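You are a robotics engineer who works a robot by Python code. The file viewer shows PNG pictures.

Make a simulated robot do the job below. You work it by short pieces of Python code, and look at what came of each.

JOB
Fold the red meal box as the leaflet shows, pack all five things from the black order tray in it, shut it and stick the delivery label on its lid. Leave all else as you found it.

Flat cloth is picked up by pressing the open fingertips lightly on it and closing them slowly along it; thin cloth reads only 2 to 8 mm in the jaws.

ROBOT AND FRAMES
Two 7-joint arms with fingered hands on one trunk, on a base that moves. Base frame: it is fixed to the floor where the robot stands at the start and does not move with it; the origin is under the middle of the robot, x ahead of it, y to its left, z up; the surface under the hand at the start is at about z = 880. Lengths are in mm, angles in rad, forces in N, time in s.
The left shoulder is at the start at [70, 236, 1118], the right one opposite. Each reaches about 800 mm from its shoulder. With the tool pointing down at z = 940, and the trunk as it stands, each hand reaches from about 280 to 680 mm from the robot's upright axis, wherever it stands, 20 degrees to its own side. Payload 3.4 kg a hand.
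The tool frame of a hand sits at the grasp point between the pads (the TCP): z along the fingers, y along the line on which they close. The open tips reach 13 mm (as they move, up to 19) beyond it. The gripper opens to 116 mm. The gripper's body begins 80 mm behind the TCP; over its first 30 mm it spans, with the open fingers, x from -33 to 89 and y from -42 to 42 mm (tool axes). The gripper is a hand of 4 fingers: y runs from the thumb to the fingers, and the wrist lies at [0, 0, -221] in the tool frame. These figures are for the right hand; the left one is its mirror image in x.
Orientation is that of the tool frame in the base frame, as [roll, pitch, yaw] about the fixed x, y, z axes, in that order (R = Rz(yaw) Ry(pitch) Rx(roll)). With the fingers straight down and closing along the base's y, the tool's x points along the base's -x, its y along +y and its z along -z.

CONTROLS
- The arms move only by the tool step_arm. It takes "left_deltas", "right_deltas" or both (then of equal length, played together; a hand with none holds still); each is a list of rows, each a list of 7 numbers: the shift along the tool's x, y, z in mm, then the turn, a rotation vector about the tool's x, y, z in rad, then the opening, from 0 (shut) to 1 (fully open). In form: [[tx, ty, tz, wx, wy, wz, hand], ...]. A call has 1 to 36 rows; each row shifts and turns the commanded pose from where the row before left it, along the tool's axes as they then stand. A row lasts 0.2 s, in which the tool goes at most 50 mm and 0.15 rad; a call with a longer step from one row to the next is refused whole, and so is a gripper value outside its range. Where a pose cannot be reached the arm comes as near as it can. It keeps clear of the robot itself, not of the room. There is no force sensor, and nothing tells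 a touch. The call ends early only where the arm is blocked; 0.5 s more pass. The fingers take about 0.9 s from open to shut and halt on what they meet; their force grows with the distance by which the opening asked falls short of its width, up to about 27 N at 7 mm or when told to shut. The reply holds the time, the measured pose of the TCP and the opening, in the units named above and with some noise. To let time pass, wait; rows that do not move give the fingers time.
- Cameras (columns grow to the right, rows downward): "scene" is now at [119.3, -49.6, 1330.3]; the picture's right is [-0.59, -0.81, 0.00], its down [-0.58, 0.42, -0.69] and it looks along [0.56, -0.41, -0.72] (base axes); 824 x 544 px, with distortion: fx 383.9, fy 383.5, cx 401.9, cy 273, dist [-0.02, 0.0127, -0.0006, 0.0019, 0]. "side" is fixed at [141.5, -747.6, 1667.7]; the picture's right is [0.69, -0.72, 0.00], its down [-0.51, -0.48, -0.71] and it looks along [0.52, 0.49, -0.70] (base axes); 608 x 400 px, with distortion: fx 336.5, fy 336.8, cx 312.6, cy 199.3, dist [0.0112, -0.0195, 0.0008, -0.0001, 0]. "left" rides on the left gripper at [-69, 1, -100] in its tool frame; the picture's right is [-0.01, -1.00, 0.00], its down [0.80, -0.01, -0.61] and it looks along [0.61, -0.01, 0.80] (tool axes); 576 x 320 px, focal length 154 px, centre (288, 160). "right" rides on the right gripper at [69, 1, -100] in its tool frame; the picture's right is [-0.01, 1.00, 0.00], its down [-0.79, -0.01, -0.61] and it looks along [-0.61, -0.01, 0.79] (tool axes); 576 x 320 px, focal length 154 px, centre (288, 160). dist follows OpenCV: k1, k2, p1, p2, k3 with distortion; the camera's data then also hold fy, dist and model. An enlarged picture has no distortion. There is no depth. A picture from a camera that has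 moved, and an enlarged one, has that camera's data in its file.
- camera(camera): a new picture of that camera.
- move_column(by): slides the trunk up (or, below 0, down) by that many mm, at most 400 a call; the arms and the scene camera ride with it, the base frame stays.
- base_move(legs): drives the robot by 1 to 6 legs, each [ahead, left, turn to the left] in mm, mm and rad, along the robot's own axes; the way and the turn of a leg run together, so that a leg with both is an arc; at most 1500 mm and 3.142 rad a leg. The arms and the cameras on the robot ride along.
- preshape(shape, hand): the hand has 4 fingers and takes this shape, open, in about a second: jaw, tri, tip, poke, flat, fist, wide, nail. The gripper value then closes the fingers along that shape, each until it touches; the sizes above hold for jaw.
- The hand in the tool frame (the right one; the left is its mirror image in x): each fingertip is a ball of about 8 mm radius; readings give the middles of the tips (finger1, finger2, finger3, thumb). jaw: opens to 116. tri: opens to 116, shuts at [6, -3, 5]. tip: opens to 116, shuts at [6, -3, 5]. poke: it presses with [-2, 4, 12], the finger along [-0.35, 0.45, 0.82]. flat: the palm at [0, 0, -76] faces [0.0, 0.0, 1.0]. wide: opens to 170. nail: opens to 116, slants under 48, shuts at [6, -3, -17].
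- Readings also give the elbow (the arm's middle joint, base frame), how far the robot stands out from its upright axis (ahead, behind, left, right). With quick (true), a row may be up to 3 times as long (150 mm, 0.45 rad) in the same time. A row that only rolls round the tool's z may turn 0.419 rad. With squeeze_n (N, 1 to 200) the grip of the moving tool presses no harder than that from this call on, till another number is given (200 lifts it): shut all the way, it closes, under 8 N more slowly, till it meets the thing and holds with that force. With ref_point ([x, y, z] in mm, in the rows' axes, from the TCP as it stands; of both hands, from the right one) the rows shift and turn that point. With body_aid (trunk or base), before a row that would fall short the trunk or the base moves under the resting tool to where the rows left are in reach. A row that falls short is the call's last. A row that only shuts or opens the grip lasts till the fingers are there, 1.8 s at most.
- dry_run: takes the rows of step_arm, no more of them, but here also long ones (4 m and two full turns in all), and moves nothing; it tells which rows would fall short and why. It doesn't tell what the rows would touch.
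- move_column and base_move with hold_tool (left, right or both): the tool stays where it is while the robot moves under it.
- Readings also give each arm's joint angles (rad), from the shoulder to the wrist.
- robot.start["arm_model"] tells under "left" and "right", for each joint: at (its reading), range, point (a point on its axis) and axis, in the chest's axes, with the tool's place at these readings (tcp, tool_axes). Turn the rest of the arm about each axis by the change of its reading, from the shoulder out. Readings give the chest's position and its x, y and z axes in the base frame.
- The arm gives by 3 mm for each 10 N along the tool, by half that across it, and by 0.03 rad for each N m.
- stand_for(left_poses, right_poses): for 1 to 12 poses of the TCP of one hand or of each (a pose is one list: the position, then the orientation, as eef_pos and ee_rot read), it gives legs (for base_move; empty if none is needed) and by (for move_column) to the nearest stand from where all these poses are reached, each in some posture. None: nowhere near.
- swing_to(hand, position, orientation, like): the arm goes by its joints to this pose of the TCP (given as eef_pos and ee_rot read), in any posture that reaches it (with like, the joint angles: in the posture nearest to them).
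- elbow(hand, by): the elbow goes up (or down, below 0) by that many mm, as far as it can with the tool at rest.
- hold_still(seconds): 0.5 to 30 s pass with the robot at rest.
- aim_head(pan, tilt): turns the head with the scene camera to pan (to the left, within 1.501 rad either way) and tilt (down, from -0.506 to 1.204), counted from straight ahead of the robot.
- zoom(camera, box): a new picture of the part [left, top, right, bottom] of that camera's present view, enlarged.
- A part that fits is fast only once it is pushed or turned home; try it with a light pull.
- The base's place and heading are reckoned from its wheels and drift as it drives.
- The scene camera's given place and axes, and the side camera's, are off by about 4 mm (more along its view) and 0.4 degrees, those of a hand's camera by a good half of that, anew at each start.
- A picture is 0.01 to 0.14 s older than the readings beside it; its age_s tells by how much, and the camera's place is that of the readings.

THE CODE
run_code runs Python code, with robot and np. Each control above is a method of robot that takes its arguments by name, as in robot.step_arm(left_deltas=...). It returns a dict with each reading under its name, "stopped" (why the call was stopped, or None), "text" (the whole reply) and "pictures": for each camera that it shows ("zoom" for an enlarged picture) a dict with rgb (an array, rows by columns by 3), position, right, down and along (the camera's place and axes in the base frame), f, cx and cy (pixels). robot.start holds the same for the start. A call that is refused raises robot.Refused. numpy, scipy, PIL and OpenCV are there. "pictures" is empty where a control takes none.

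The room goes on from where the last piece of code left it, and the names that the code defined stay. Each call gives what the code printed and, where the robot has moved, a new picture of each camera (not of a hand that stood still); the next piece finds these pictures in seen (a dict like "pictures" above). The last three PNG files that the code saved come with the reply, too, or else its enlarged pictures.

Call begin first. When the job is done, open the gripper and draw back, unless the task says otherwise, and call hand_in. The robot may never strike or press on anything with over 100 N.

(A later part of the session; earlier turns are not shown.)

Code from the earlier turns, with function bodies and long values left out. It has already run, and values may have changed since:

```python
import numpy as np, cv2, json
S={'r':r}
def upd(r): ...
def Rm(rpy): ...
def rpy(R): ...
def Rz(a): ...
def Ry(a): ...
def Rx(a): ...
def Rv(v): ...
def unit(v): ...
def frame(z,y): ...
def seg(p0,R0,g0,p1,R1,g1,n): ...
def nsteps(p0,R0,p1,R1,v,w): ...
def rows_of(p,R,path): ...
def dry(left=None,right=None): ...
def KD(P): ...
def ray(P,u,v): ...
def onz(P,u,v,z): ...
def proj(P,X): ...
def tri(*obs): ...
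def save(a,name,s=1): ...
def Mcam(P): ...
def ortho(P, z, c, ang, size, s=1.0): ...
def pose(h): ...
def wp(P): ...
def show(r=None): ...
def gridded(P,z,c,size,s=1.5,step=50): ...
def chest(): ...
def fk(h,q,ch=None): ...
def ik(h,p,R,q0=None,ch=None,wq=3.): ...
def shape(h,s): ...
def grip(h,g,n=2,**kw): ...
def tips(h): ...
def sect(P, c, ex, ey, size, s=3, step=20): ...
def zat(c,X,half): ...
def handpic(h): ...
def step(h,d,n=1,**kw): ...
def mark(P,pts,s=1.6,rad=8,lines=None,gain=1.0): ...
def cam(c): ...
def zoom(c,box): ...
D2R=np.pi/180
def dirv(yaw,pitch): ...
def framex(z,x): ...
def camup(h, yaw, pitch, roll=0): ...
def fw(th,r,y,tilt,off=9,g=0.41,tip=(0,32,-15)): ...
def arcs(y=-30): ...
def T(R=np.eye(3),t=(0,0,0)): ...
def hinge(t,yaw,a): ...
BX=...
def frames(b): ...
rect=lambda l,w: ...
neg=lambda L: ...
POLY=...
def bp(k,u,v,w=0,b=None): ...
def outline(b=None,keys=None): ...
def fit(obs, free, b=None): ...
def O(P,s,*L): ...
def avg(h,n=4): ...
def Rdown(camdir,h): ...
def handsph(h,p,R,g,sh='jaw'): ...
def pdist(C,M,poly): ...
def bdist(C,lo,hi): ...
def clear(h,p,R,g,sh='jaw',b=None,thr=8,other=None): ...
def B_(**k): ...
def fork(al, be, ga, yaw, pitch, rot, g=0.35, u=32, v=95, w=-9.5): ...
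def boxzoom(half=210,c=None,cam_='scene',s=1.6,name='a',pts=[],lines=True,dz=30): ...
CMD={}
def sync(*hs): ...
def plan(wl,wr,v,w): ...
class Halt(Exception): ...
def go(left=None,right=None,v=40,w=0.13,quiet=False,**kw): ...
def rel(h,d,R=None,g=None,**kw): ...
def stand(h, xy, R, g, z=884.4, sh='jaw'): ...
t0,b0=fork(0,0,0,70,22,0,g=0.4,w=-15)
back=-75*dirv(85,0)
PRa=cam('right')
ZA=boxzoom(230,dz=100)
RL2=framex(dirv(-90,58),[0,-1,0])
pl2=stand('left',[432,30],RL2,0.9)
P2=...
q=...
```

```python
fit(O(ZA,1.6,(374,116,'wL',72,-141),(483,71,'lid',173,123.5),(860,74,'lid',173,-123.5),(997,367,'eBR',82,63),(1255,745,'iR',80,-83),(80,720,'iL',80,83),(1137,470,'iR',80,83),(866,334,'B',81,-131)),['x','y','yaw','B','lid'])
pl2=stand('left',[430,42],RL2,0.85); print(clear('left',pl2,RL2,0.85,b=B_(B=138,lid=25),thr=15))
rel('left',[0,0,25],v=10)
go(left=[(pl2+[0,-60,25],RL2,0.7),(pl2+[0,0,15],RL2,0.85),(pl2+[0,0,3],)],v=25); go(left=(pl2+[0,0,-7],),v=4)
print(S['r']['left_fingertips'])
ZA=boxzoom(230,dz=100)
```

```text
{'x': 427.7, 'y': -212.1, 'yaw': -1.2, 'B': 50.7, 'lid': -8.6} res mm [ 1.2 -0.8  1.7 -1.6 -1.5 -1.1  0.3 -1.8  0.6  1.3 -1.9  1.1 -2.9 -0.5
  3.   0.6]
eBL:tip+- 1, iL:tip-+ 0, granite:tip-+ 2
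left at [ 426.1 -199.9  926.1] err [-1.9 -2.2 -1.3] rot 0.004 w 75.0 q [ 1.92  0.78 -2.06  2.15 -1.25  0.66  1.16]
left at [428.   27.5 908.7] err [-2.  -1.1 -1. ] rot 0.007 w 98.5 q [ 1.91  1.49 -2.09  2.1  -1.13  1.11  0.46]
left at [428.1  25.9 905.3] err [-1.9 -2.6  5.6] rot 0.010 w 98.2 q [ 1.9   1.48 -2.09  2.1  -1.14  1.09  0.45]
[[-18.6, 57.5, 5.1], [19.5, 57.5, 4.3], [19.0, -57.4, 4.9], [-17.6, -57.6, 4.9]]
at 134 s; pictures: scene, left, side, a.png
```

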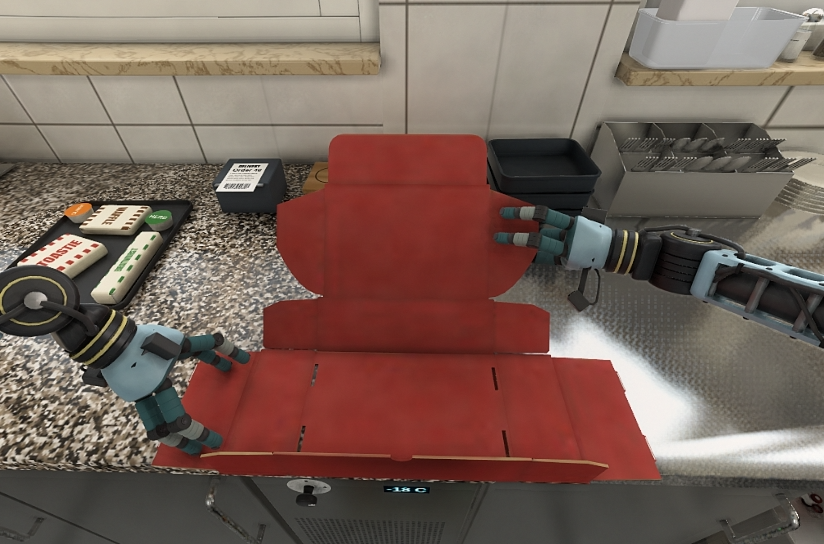

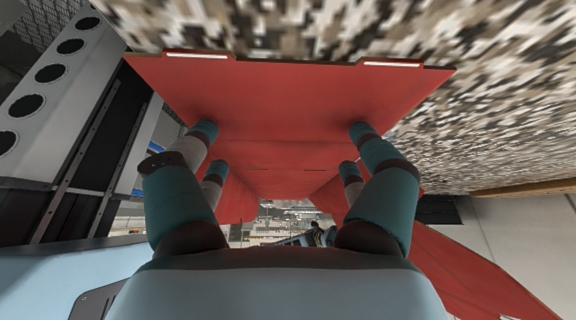

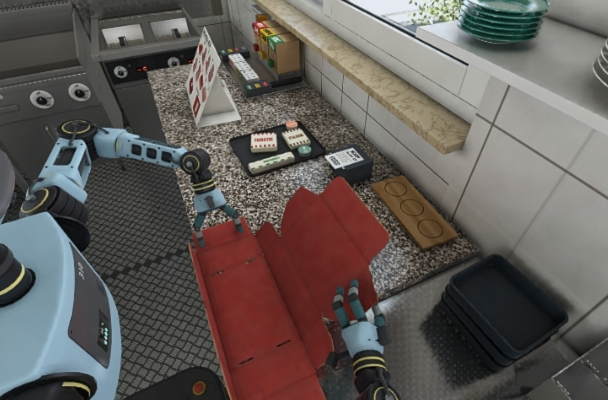

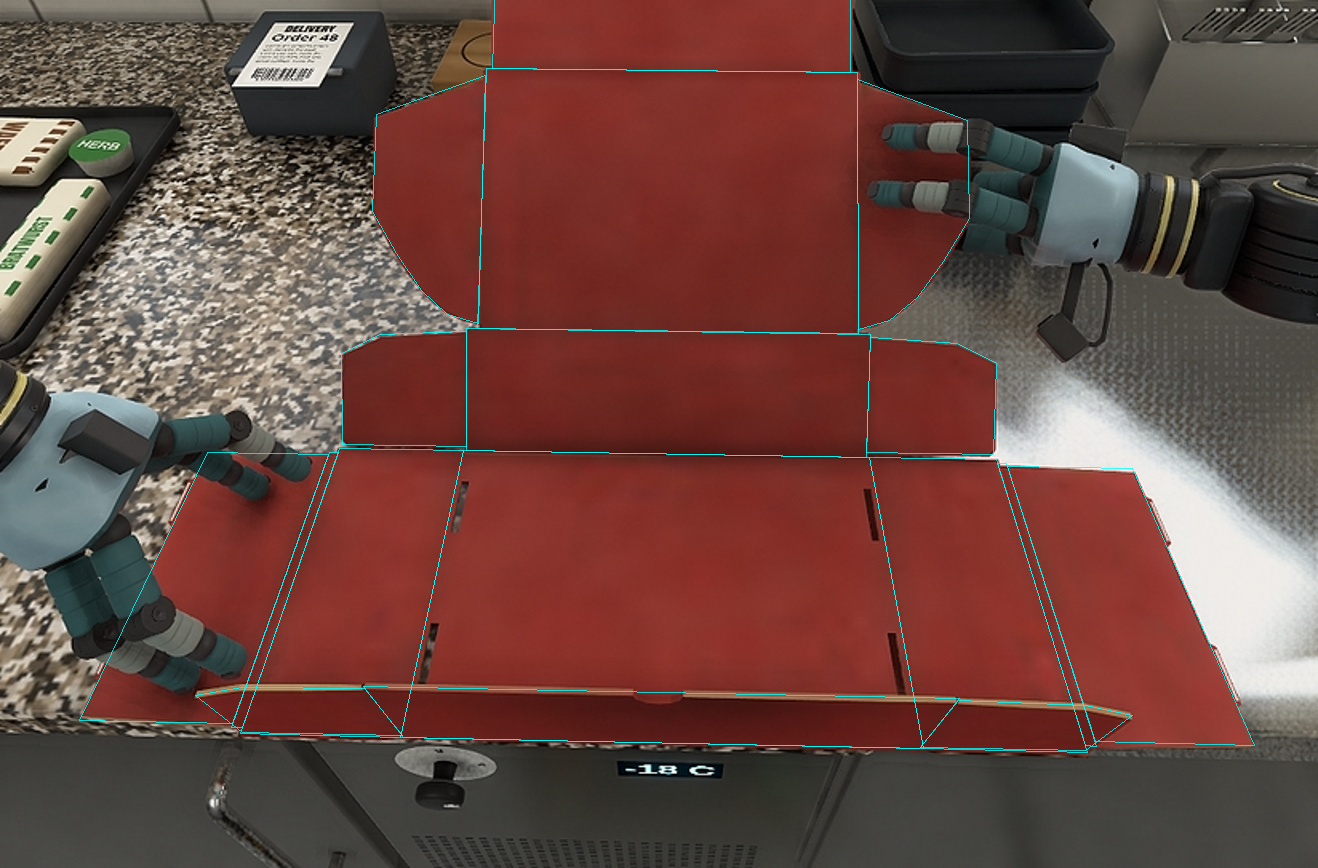

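```python
go(right=[fork(*a)[0] for a in [(47,-2,0,79,14,47,.35,32,85)]+P2[1:6]],v=12)
BX.update(B=120,lid=21,wR=12)
upd(robot.aim_head(pan=0,tilt=0.95))
ZA=boxzoom(230,c=[400,-212,950]); ZB=boxzoom(200,c=[400,-212,950],cam_='side',s=2,name='b')
```

```text
right at [ 408.  -372.8  990.8] err [ 0.2 -0.6  2.2] rot 0.006 w 14.4 q [ 0.95  1.5  -1.5   2.03  0.12  1.02 -1.51]
at 141 s; pictures: scene, right, side, a.png, b.png
```

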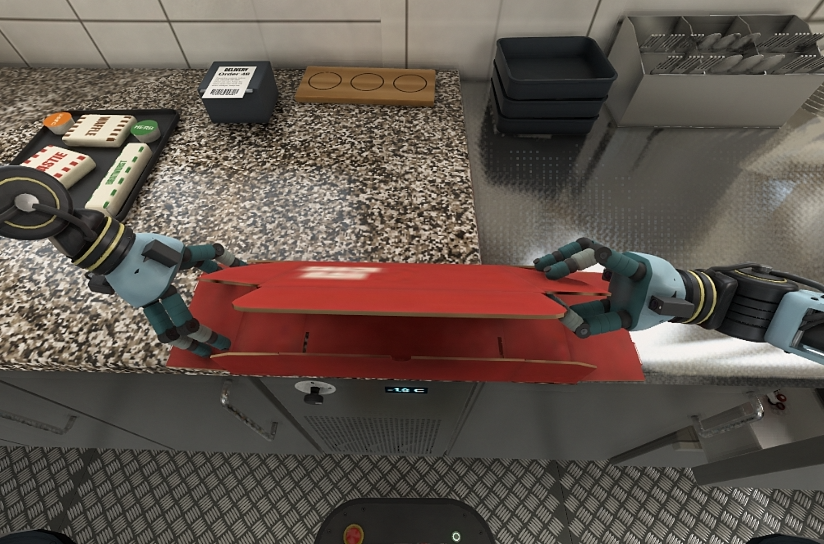

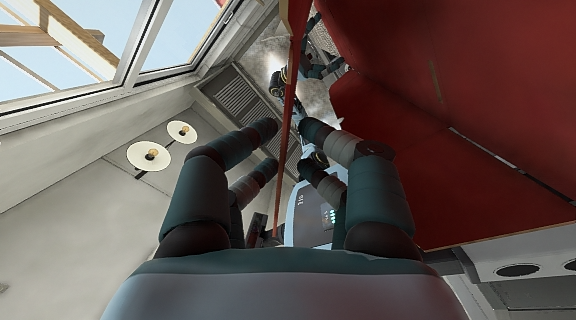

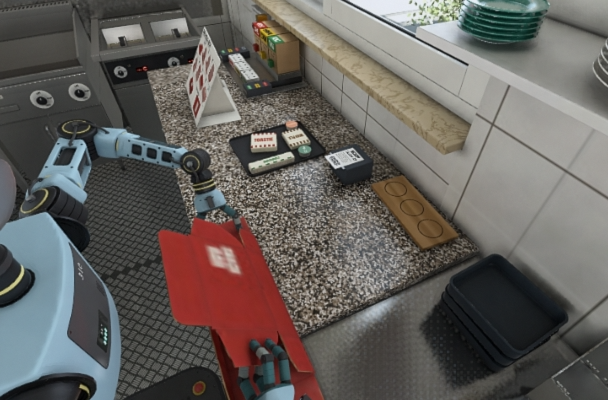

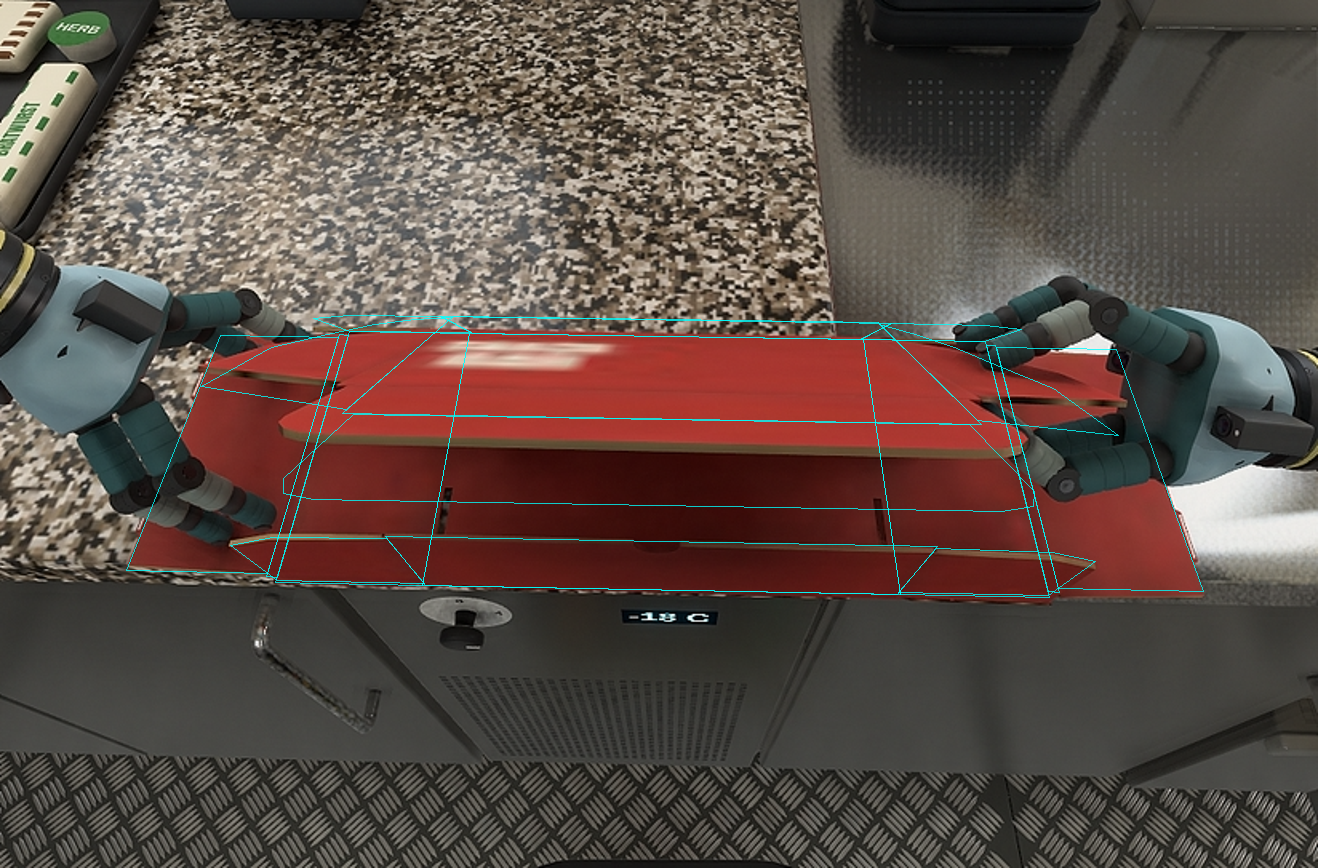

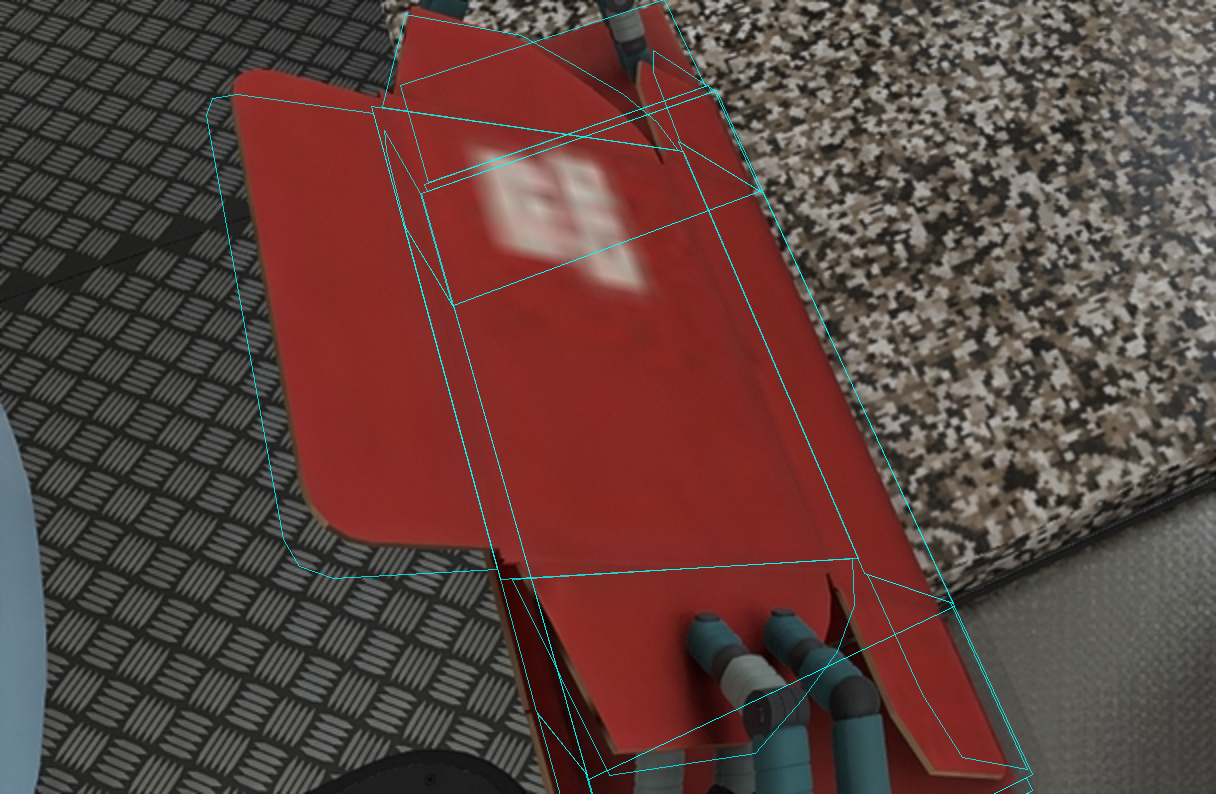

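```python
fit(O(ZB,2,(618,753,'wR',72,141),(930,772,'eBR',56,76),(1003,777,'eBR',82,63),(833,586,'B',81,-131),(385,104,'lid',173,123.5),(412,8,'wL',72,-141))+O(ZA,1.6,(207,368,'wL',72,-141),(1126,402,'wR',72,141),(660,446,'tuck',77,0)),['B','lid','wR'])
go(right=[fork(*a)[0] for a in [(115,8,5,90,5,124,.3,32,75,-14),(100,4,3,90,5,105,.45,32,78,-22),(88,0,0,88,5,88,.6,32,80,-38)]],v=12)
BX.update(B=88,lid=0,wR=0)
upd(robot.aim_head(pan=0,tilt=0.8))
ZA=boxzoom(230,dz=130); ZB=boxzoom(220,c=[470,-212,1020],cam_='side',s=2,name='b')
```

```text
{'B': 126.5, 'lid': 8.2, 'wR': 5.6} res mm [  2.1   1.2 -11.  -30.  -24.8  -4.6   7.2  -0.   -3.9  -6.9  -2.6  -2.3
  -4.9   2.    1.6   1.   -1.2   0.8]
right at [ 513.8 -370.7 1045.8] err [0.9 0.  1.8] rot 0.004 w 70.0 q [ 1.17  1.27 -1.44  1.75  0.03  1.01 -0.26]
at 145 s; pictures: scene, right, side, a.png, b.png
```

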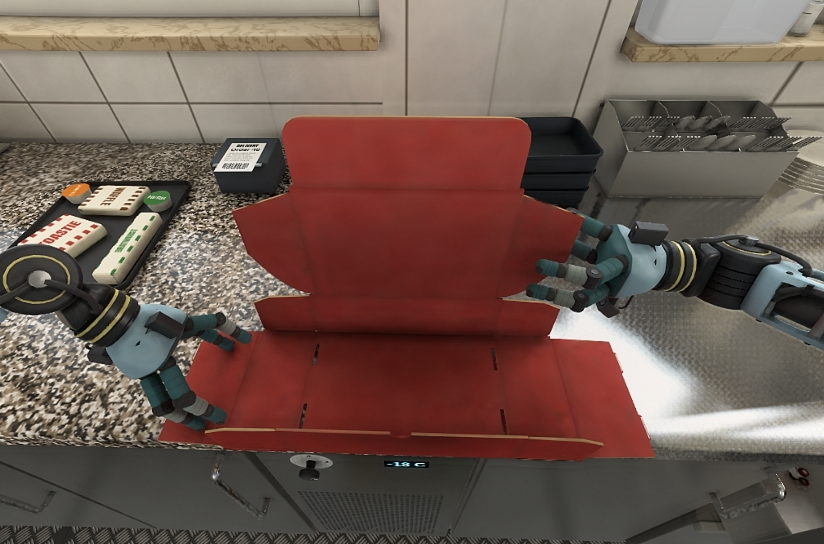

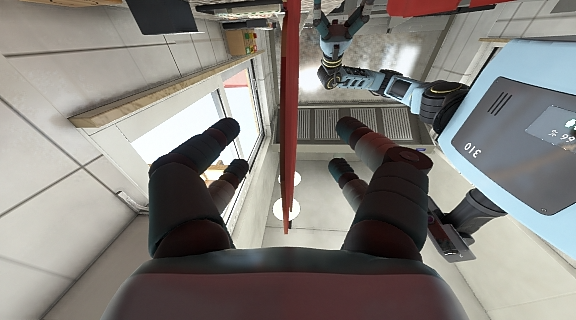

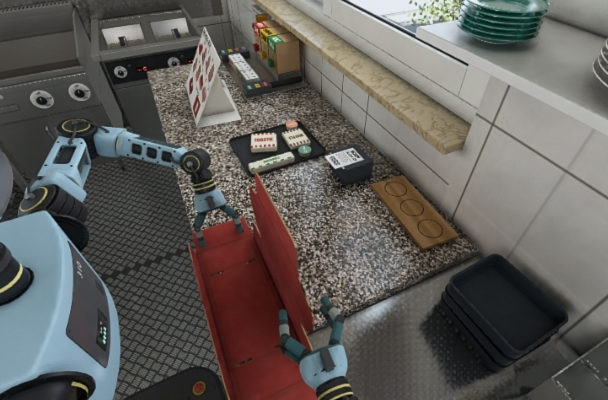

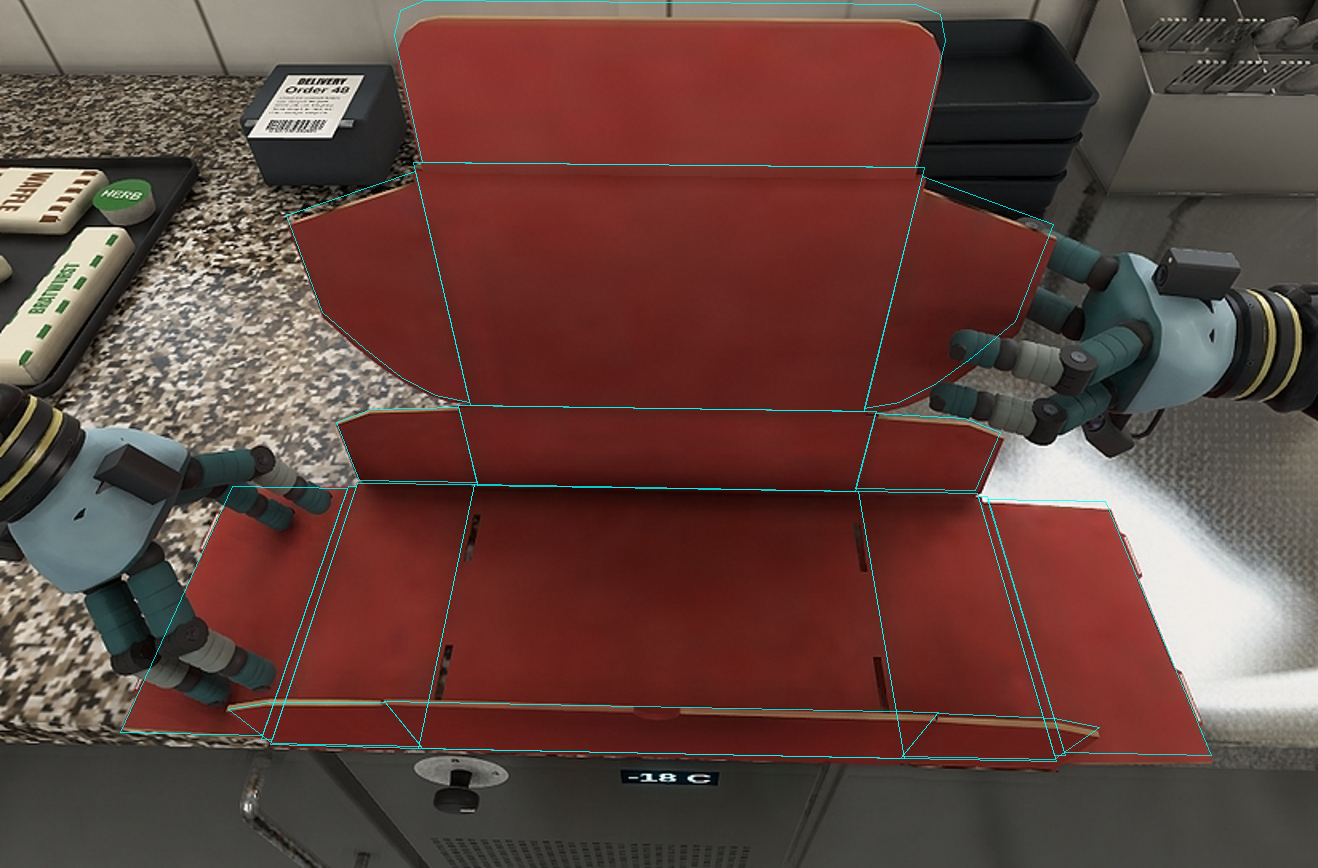

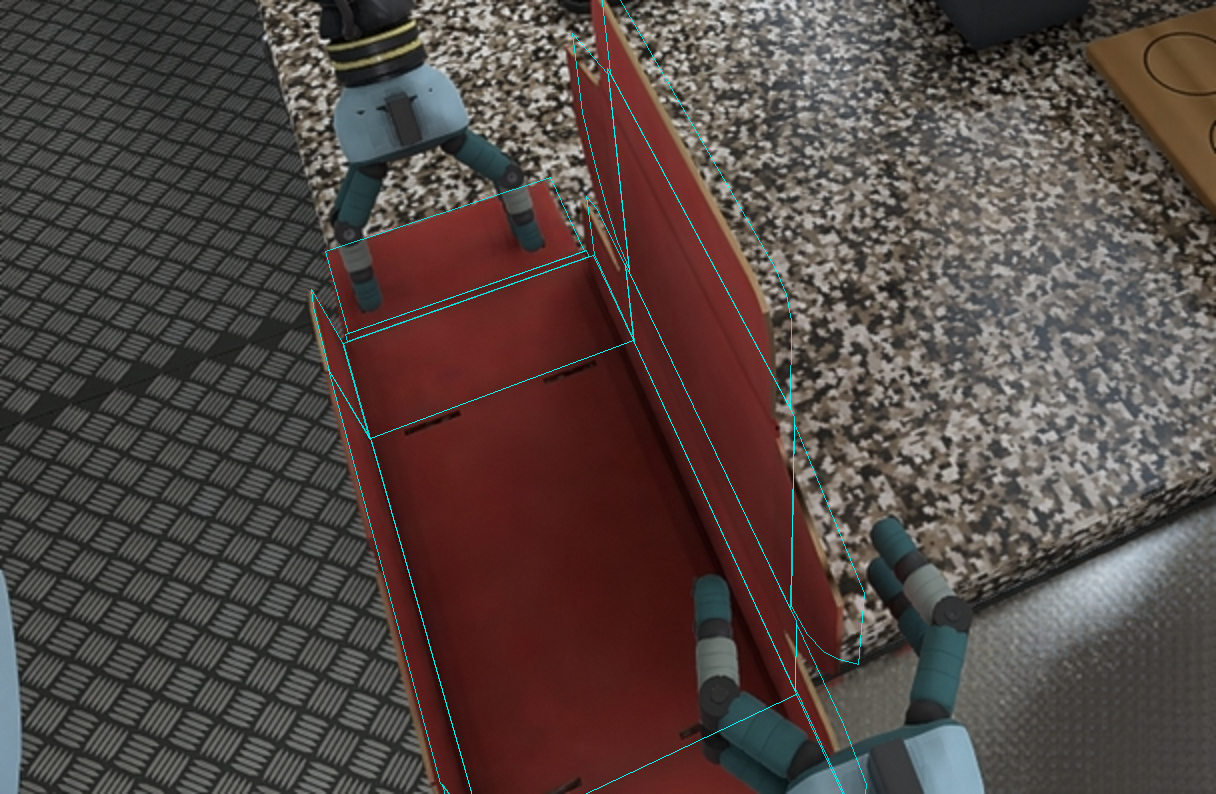

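```python
fit(O(ZA,1.6,(1210,762,'iR',80,-83),(122,732,'iL',80,83),(1110,509,'iR',80,83),(232,487,'iL',80,-83),(291,222,'wL',72,-141),(417,174,'lid',173,123.5),(660,19,'tuck',77,0),(1004,437,'eBR',82,63),(337,425,'eBL',82,-63),(1099,734,'eFR',82,-63),(229,709,'eFL',82,63))+O(ZB,2,(570,50,'wL',72,-141),(833,752,'eBR',56,76)),['x','y','yaw','B','lid','F'])
rel('right',[0,-100,0],v=25)
def earpose(e,th,yawoff,r=58,hh=45,pitch=30,off=9.5):
    # push ear e at fold angle th; yawoff>0 turns the fingers towards the box's middle in x
    h='right' if e[2]=='R' else 'left'; sy=1 if h=='right' else -1; sx=1 if e[1]=='F' else -1
    b=B_(**{e:th}); sv=np.sign(POLY[e][2][1]); c=bp(e,r,sv*hh,-off,b)
    R=Rz(BX['yaw']*D2R)@frame(dirv(sy*(90-sx*yawoff),pitch),[0,0,1 if h=='right' else -1])
    k=np.sign(R[0,0])*sx; ball=np.array([19*k,8*np.sign(R[2,1]),5])
    return (c-R@ball,R,0.),b,h
def chk(L,sh='jaw',thr=8,other=None):
    q=None
    for t,b,h in L:
        q,e=ik(h,t[0],t[1],q); print(t[0].round(),q.round(2),round(e,1),clear(h,*t,sh=sh,b=b,thr=thr,other=other))
EA=[(0,10,66),(20,10,62),(45,10,60),(70,10,58),(90,10,58),(110,12,58),(130,15,58)]
chk([earpose('eFR',*a) for a in EA]); BX['eFR']=90; print()
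chk([earpose('eBR',*a) for a in EA]); BX['eFR']=0
```

```text
{'x': 425.6, 'y': -213.4, 'yaw': -1.8, 'B': 90.8, 'lid': -1.9, 'F': 85.8} res mm [ 4.4  1.3 -0.3 -1.   0.3 -1.8  3.  -1.1 -2.7  0.4 -1.5 -2.   6.1 -3.2
  1.3  2.8  0.5  0.7  1.9  0.  -0.  -0.6 -4.6 -6.9 -0.7 -9.3]
right at [ 510.9 -472.3 1044.5] err [-1.9 -1.6  0.5] rot 0.003 w 70.1 q [ 1.13  1.36 -1.4   1.52  0.03  1.31 -0.24]
[ 299. -412.  923.] [ 0.41  2.08 -1.2   2.48 -0.09  0.63  0.91] 0.1 eFR:fin-+ -1
[ 320. -408.  924.] [ 0.38  2.02 -1.09  2.44 -0.12  0.61  1.01] 0.0 eFR:tip-+ 0
[ 344. -396.  926.] [ 0.32  1.93 -0.96  2.41 -0.2   0.57  1.15] 0.0 eFR:tip-+ 0
[ 360. -376.  927.] [ 0.23  1.84 -0.81  2.4  -0.32  0.52  1.32] 0.0 eFR:tip-+ 0
[ 368. -357.  928.] [ 0.14  1.76 -0.68  2.41 -0.47  0.47  1.49] 0.1 eFR:tip++ -6
[ 368. -336.  928.] [ 0.03  1.71 -0.56  2.46 -0.65  0.37  1.69] 0.1 F:fin+- 5, eFR:fin++ -11
[ 361. -316.  927.] [-0.04  1.62 -0.51  2.49 -1.    0.32  2.02] 8.0 F:fin+- -9, eFR:fin+- -9

[ 536. -419.  924.] [ 1.51  1.01 -1.86  1.31 -0.4   1.28  1.34] 0.1 eBR:tip++ 0
[ 515. -414.  923.] [ 1.52  1.08 -1.88  1.44 -0.43  1.22  1.36] 0.0 eBR:tip++ 0
[ 492. -401.  923.] [ 1.53  1.15 -1.89  1.58 -0.45  1.15  1.4 ] 0.0 eBR:tip++ 0
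[ 477. -380.  923.] [ 1.54  1.17 -1.9   1.69 -0.48  1.07  1.43] 0.0 eBR:tip++ 0
[ 471. -360.  923.] [ 1.54  1.16 -1.9   1.74 -0.49  1.01  1.47] 0.0 eBR:tip-+ -6, wR:fin-+ 6
[ 472. -339.  923.] [ 1.54  1.09 -1.89  1.73 -0.49  1.    1.48] 0.0 B:fin-+ 4, eBR:fin-+ -10, lid:fin-+ 6, wR:body -1
[ 480. -319.  923.] [ 1.53  1.   -1.88  1.66 -0.47  1.02  1.47] 0.0 B:fin-- -8, eBR:fin-- -9, lid:prox-+ -8, wR:prox-+ -12
at 146 s; pictures: scene, right, side
```

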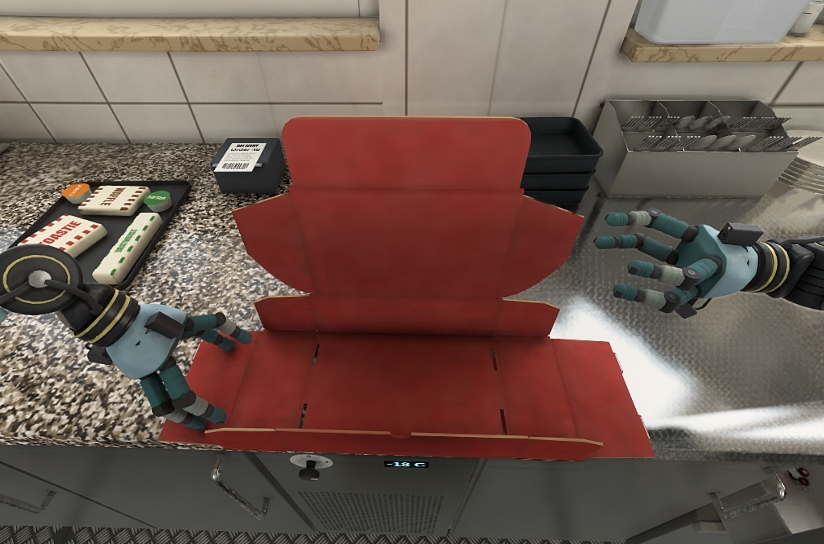

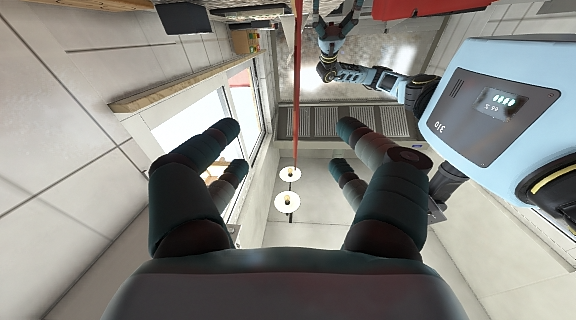

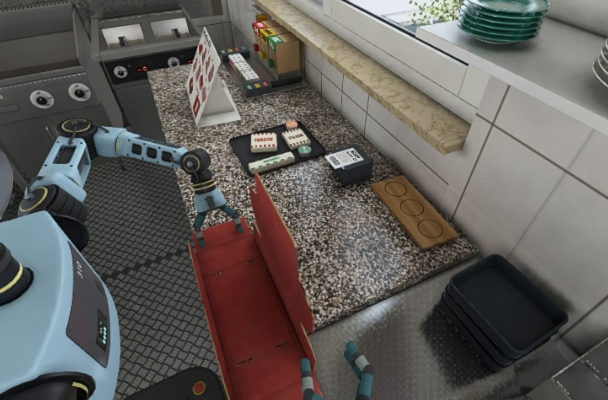

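```python
def touch(h,R,g,panel,u,v,side,b,sh='jaw',gap=0.):
    # TCP at (u,v) of the panel, slid along its normal from 'side' (+1 inner, -1 outer) until the hand touches it
    M=frames(b)[panel]; C0,r,nm=handsph(h,np.zeros(3),R,g,sh)
    for w in np.arange(120,-60,-0.5):
        p=(M@[u,v,side*w,1])[:3]
        if (pdist(C0+p,M,POLY[panel])-r).min()<=gap: break
    return p
def earpose(e,th,yawoff,r=58,hh=42,pitch=30,gap=0.):
    h='right' if e[2]=='R' else 'left'; sy=1 if h=='right' else -1; sx=1 if e[1]=='F' else -1
    b=B_(**{e:th}); sv=np.sign(POLY[e][2][1])
    R=Rz(BX['yaw']*D2R)@frame(dirv(sy*(90-sx*yawoff),pitch),[0,0,1])
    return (touch(h,R,0,e,r,sv*hh,-1,b,gap=gap),R,0.),b,h
EA=[(0,10,64),(20,10,58),(45,10,54),(70,10,58),(90,10,72),(110,15,72),(130,20,70)]
chk([earpose('eFR',*a) for a in EA]); BX['eFR']=90; print()
EB=[(0,5,66),(20,5,60),(45,5,56),(70,5,60),(90,0,72),(110,0,72),(130,0,70)]
chk([earpose('eBR',*a,pitch=25) for a in EB]); BX['eFR']=0
```

```text
[ 298. -405.  923.] [ 0.4   2.06 -1.19  2.49 -0.1   0.61  0.92] 1.9 eFR:fin-+ -0
[ 320. -406.  924.] [ 0.38  2.01 -1.09  2.45 -0.13  0.6   1.01] 0.0 eFR:tip-+ -0
[ 348. -399.  926.] [ 0.32  1.92 -0.95  2.39 -0.2   0.59  1.15] 0.0 eFR:tip-+ -0
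[ 377. -382.  928.] [ 0.22  1.79 -0.76  2.34 -0.38  0.56  1.39] 0.1 eFR:tip-+ -0
[ 402. -364.  930.] [ 0.23  1.62 -0.67  2.29 -0.68  0.59  1.71] 0.1 eFR:tip++ -0
[ 407. -344.  931.] [ 0.23  1.57 -0.67  2.36 -0.89  0.46  1.96] 0.1 eFR:tip++ -0
[ 404. -321.  930.] [ 0.24  1.53 -0.7   2.45 -1.31  0.35  2.39] 0.2 eFR:tip++ -0

[ 535. -414.  925.] [ 1.46  1.06 -1.84  1.37 -0.32  1.2   1.32] 0.1 eBR:fin++ -0
[ 514. -414.  925.] [ 1.46  1.14 -1.85  1.48 -0.34  1.16  1.33] 0.0 eBR:tip++ -0
[ 487. -405.  925.] [ 1.47  1.22 -1.86  1.63 -0.37  1.09  1.35] 0.0 eBR:tip++ -0
[ 459. -386.  924.] [ 1.47  1.29 -1.87  1.79 -0.41  1.    1.38] 0.0 eBR:tip++ -0
[ 437. -362.  924.] [ 1.47  1.37 -1.9   1.99 -0.45  0.81  1.45] 0.0 eFR:tip++ 1, eBR:tip-+ -0
[ 434. -342.  924.] [ 1.47  1.34 -1.9   2.03 -0.47  0.74  1.48] 0.0 eFR:fin++ -7, eBR:tip-+ -0
[ 438. -321.  924.] [ 1.47  1.28 -1.9   2.03 -0.47  0.69  1.51] 0.0 eFR:fin+- -6, eBR:tip-+ -0
at 146 s; pictures: none, as the robot has not moved
```

```python
EA=[(0,3,64),(20,3,58),(45,3,54),(70,3,58),(90,3,70),(110,5,70),(130,8,68)]
LA=[earpose('eFR',*a,pitch=25) for a in EA]; chk(LA)
st=LA[0][0]; pre=[(st[0]+[60,-70,80],st[1],0.),(st[0]+[-12,-70,20],st[1],0.),(st[0]+[-12,0,0],st[1],0.)]
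print([clear('right',*t) for t in pre]); r_=dry(right=pre+[l[0] for l in LA])
```

```text
[ 298. -405.  923.] [ 0.57  1.94 -1.31  2.39 -0.25  0.77  1.01] 0.1 eFR:fin-+ -0
[ 320. -406.  924.] [ 0.58  1.88 -1.25  2.33 -0.28  0.79  1.09] 0.0 eFR:tip-+ -0
[ 347. -400.  926.] [ 0.58  1.78 -1.17  2.27 -0.34  0.78  1.21] 0.0 eFR:tip-+ -0
[ 376. -383.  928.] [ 0.6   1.66 -1.11  2.22 -0.45  0.77  1.38] 0.0 eFR:tip-+ -0
[ 400. -362.  930.] [ 0.65  1.53 -1.09  2.17 -0.57  0.75  1.54] 0.0 eFR:tip++ -0
[ 404. -342.  930.] [ 0.66  1.49 -1.09  2.21 -0.65  0.66  1.64] 0.0 eFR:tip++ -0
[ 401. -321.  930.] [ 0.66  1.47 -1.12  2.28 -0.75  0.54  1.75] 0.0 eFR:tip++ -0
['', '', '']
every row is in reach
right fingertips at the last pose, as now bent (base frame): [[267.0, -407.0, 969.0], [301.0, -426.0, 969.0], [283.0, -457.0, 892.0], [250.0, -439.0, 891.0]]
at 146 s; pictures: scene, side
```

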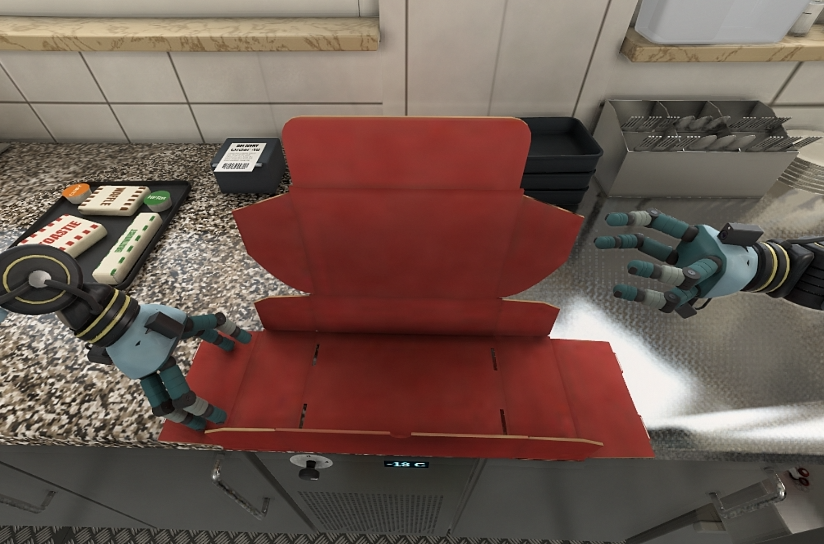

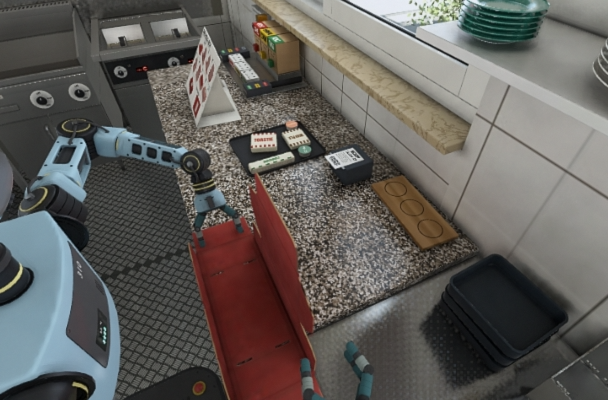

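```python
go(right=pre); upd(robot.aim_head(pan=-0.15,tilt=1.0))
go(right=[l[0] for l in LA[:5]],v=10); BX['eFR']=90
ZA=boxzoom(130,c=[410,-320,920])
```

```text
right at [ 286.7 -405.6  925. ] err [ 1.1 -1.   2.4] rot 0.006 w 0.0 q [ 0.85  1.98 -1.56  2.43 -0.38  0.81  1.1 ]
right at [ 401.5 -363.5  932.3] err [ 1.7 -1.8  2.2] rot 0.007 w 0.0 q [ 0.88  1.54 -1.31  2.18 -0.56  0.75  1.54]
at 156 s; pictures: scene, right, side, a.png
```

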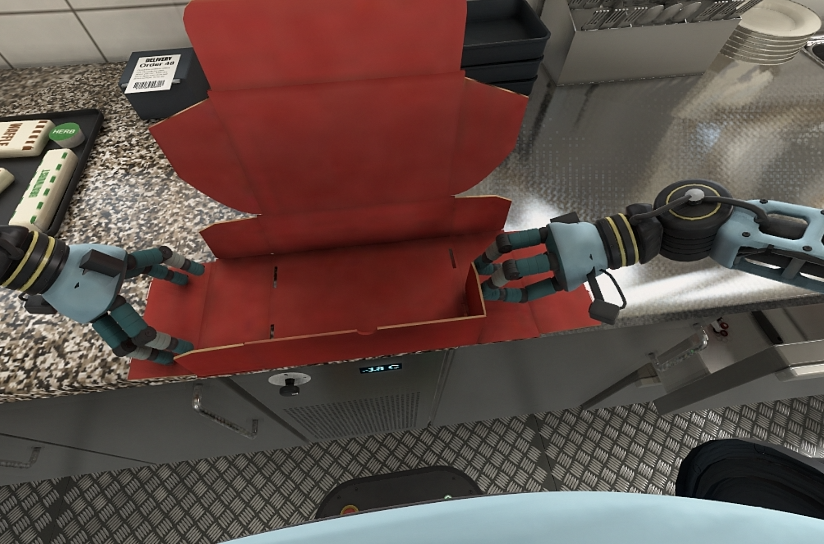

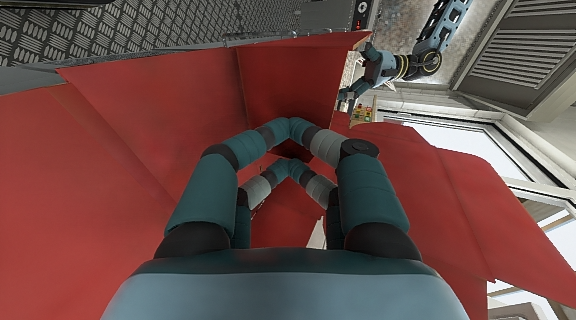

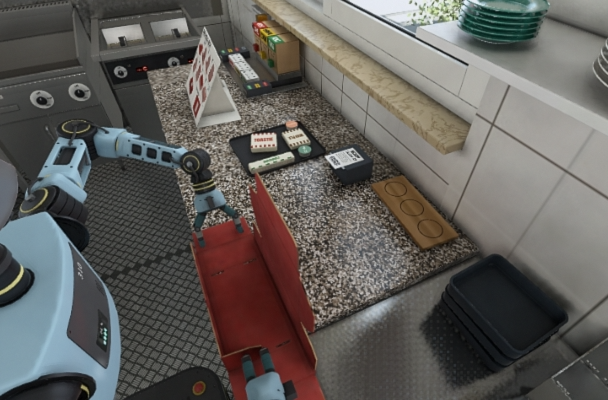

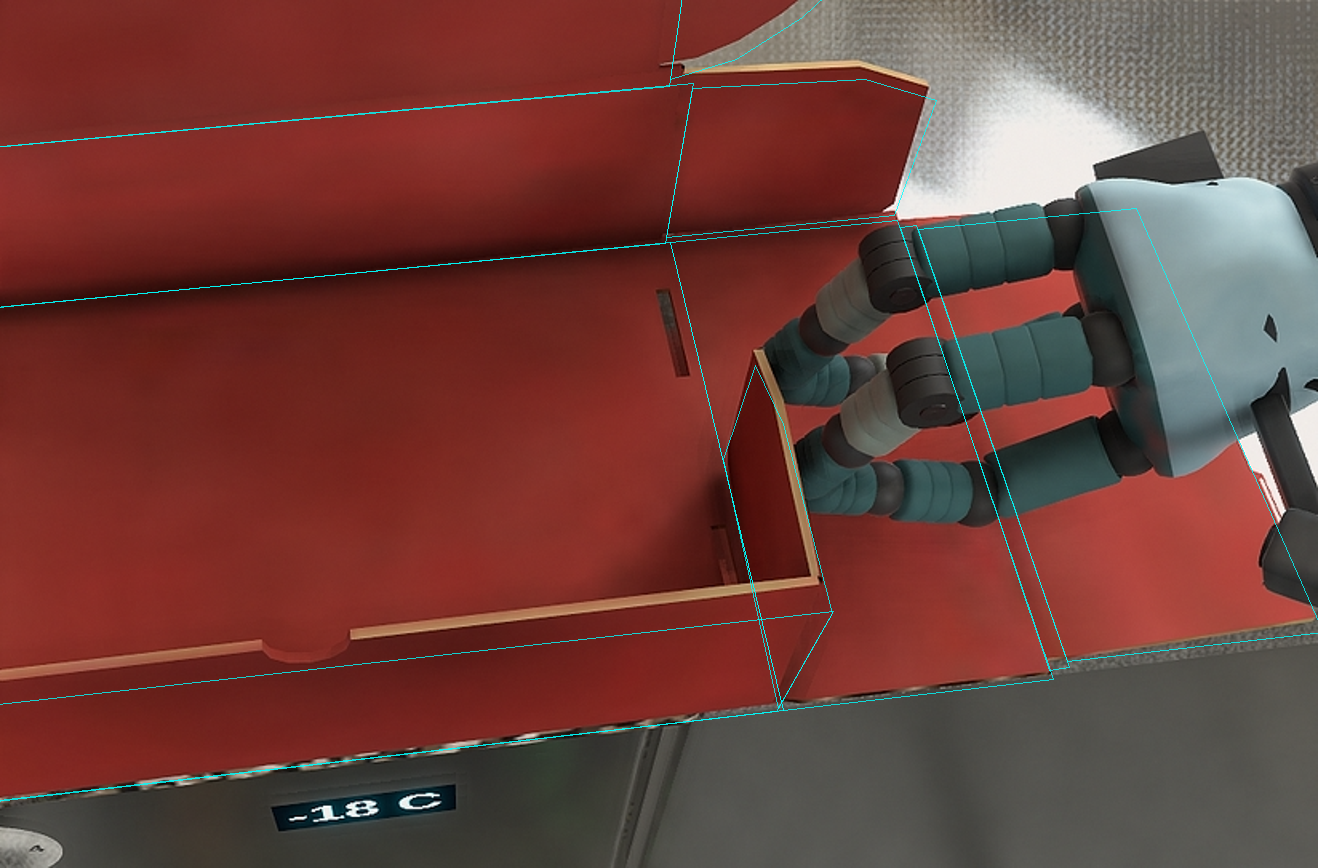

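```python
go(right=[l[0] for l in LA[5:]],v=8); BX['eFR']=130
Z1=boxzoom(110,c=[410,-320,920],name='b',s=1.2)
go(right=[LA[5][0],LA[4][0],(LA[4][0][0]+[0,-45,5],)],v=12); BX['eFR']=90
ZA=boxzoom(110,c=[410,-320,920])
```

```text
right at [ 403.7 -323.   932.4] err [ 2.6 -1.5  2.3] rot 0.003 w 0.0 q [ 0.98  1.48 -1.43  2.29 -0.7   0.52  1.72]
right at [ 400.5 -406.3  938.3] err [0.7 0.4 3.2] rot 0.008 w 0.0 q [ 0.96  1.63 -1.39  2.12 -0.46  0.87  1.42]
at 160 s; pictures: scene, right, side, b.png, a.png
```

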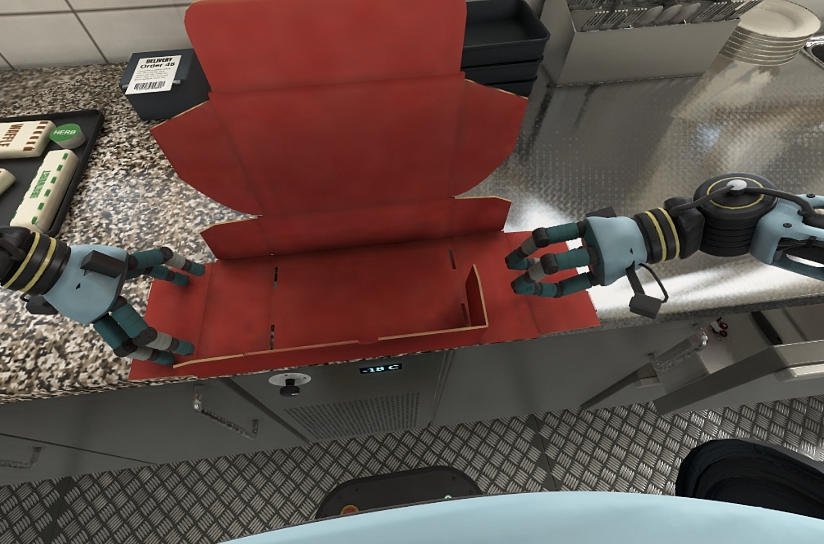

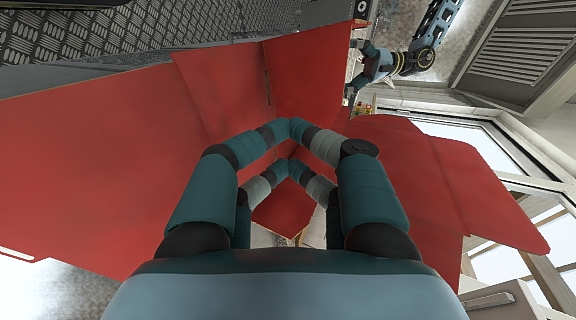

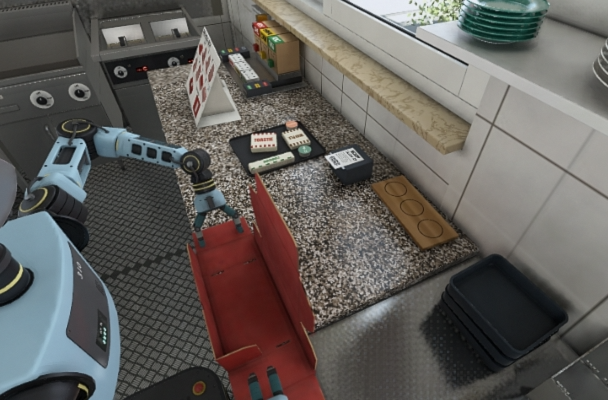

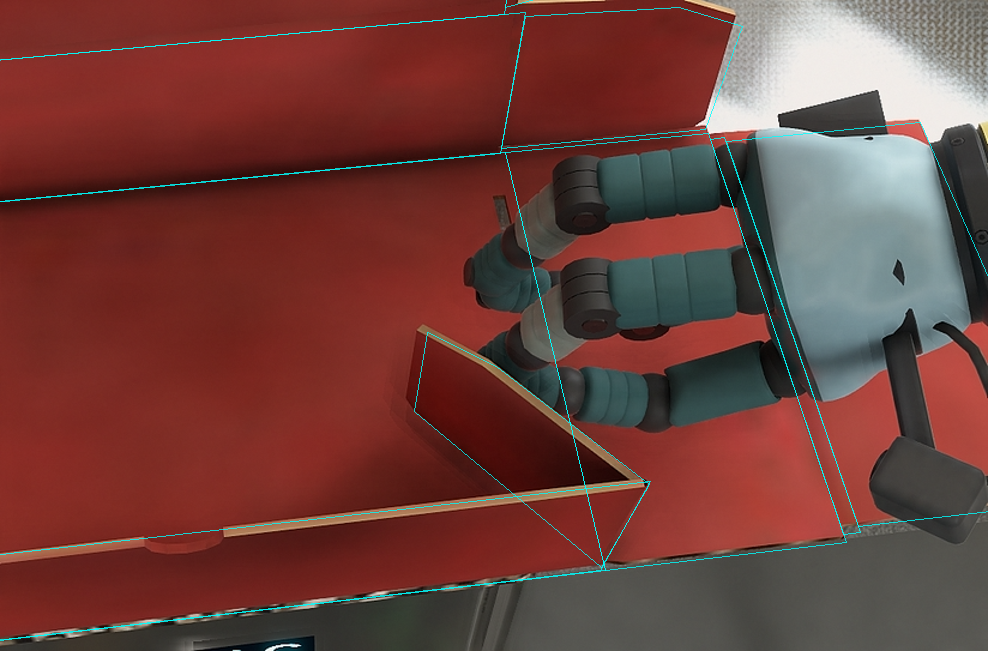

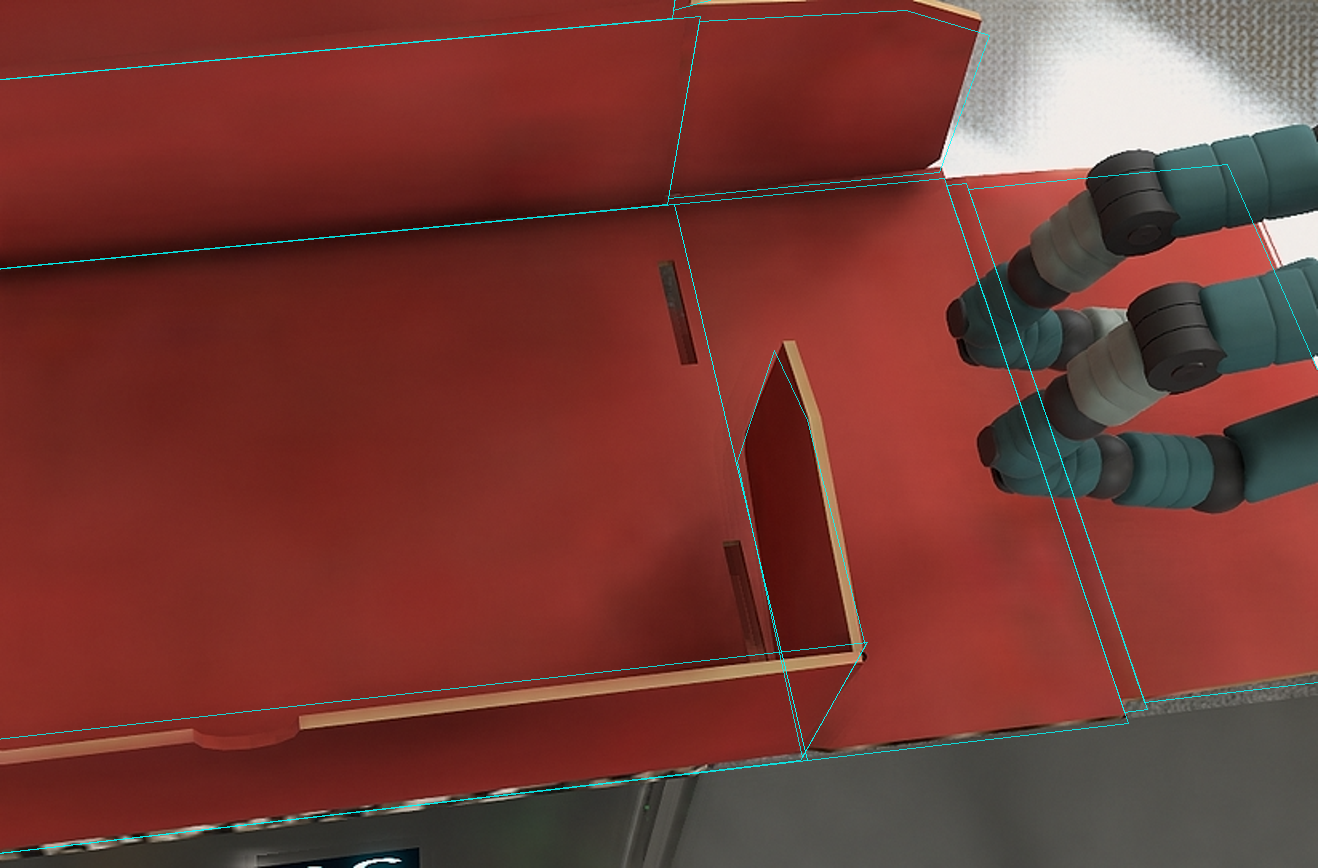

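```python
BX.update(eFR=87,F=84.5,B=90,lid=0,x=426.5,y=-212.5,yaw=-1.6)
EB=[(0,5,66),(20,5,60),(45,5,56),(70,5,58),(90,0,64),(110,0,63),(131,0,62)]
LB=[earpose('eBR',*a,pitch=25,hh=40) for a in EB]; chk(LB)
st=LB[0][0]; pre=[(CMD['right'][0]+[0,-75,10],),(st[0]+[14,-65,15],st[1],0.),(st[0]+[14,0,0],st[1],0.)]
print([clear('right',*t) for t in pre[1:]])
go(right=pre,v=30); go(right=[l[0] for l in LB[:5]],v=10); BX['eBR']=90
ZA=boxzoom(130,c=[440,-320,920])
```

```text
[ 538. -413.  923.] [ 1.15  1.06 -1.4   1.35 -0.55  1.26  1.45] 0.1 eBR:fin++ -0
[ 516. -413.  923.] [ 1.13  1.13 -1.4   1.47 -0.54  1.22  1.45] 0.0 eBR:tip++ -0
[ 489. -404.  923.] [ 1.11  1.22 -1.41  1.62 -0.54  1.15  1.46] 0.0 eBR:tip++ -0
[ 463. -385.  923.] [ 1.09  1.28 -1.42  1.77 -0.55  1.05  1.48] 0.0 eBR:tip++ -0
[ 446. -361.  923.] [ 1.06  1.35 -1.44  1.95 -0.57  0.86  1.55] 0.0 eFR:tip++ 7, eBR:tip-+ -0
[ 444. -344.  923.] [ 1.07  1.33 -1.45  1.98 -0.6   0.81  1.58] 0.0 eFR:fin+- 1, eBR:tip-+ -0
[ 447. -324.  923.] [ 1.08  1.28 -1.46  1.99 -0.63  0.77  1.64] 0.0 eFR:fin+- 2, eBR:tip-+ -0
['', '']
right at [ 552.4 -412.6  923.3] err [0.5 0.  0.3] rot 0.004 w 0.0 q [ 1.11  1.   -1.31  1.29 -0.6   1.3   1.48]
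right at [ 447.8 -361.8  924. ] err [ 1.5 -0.7  1. ] rot 0.002 w 0.0 q [ 0.96  1.35 -1.32  1.96 -0.6   0.87  1.58]
at 167 s; pictures: scene, right, side, a.png
```

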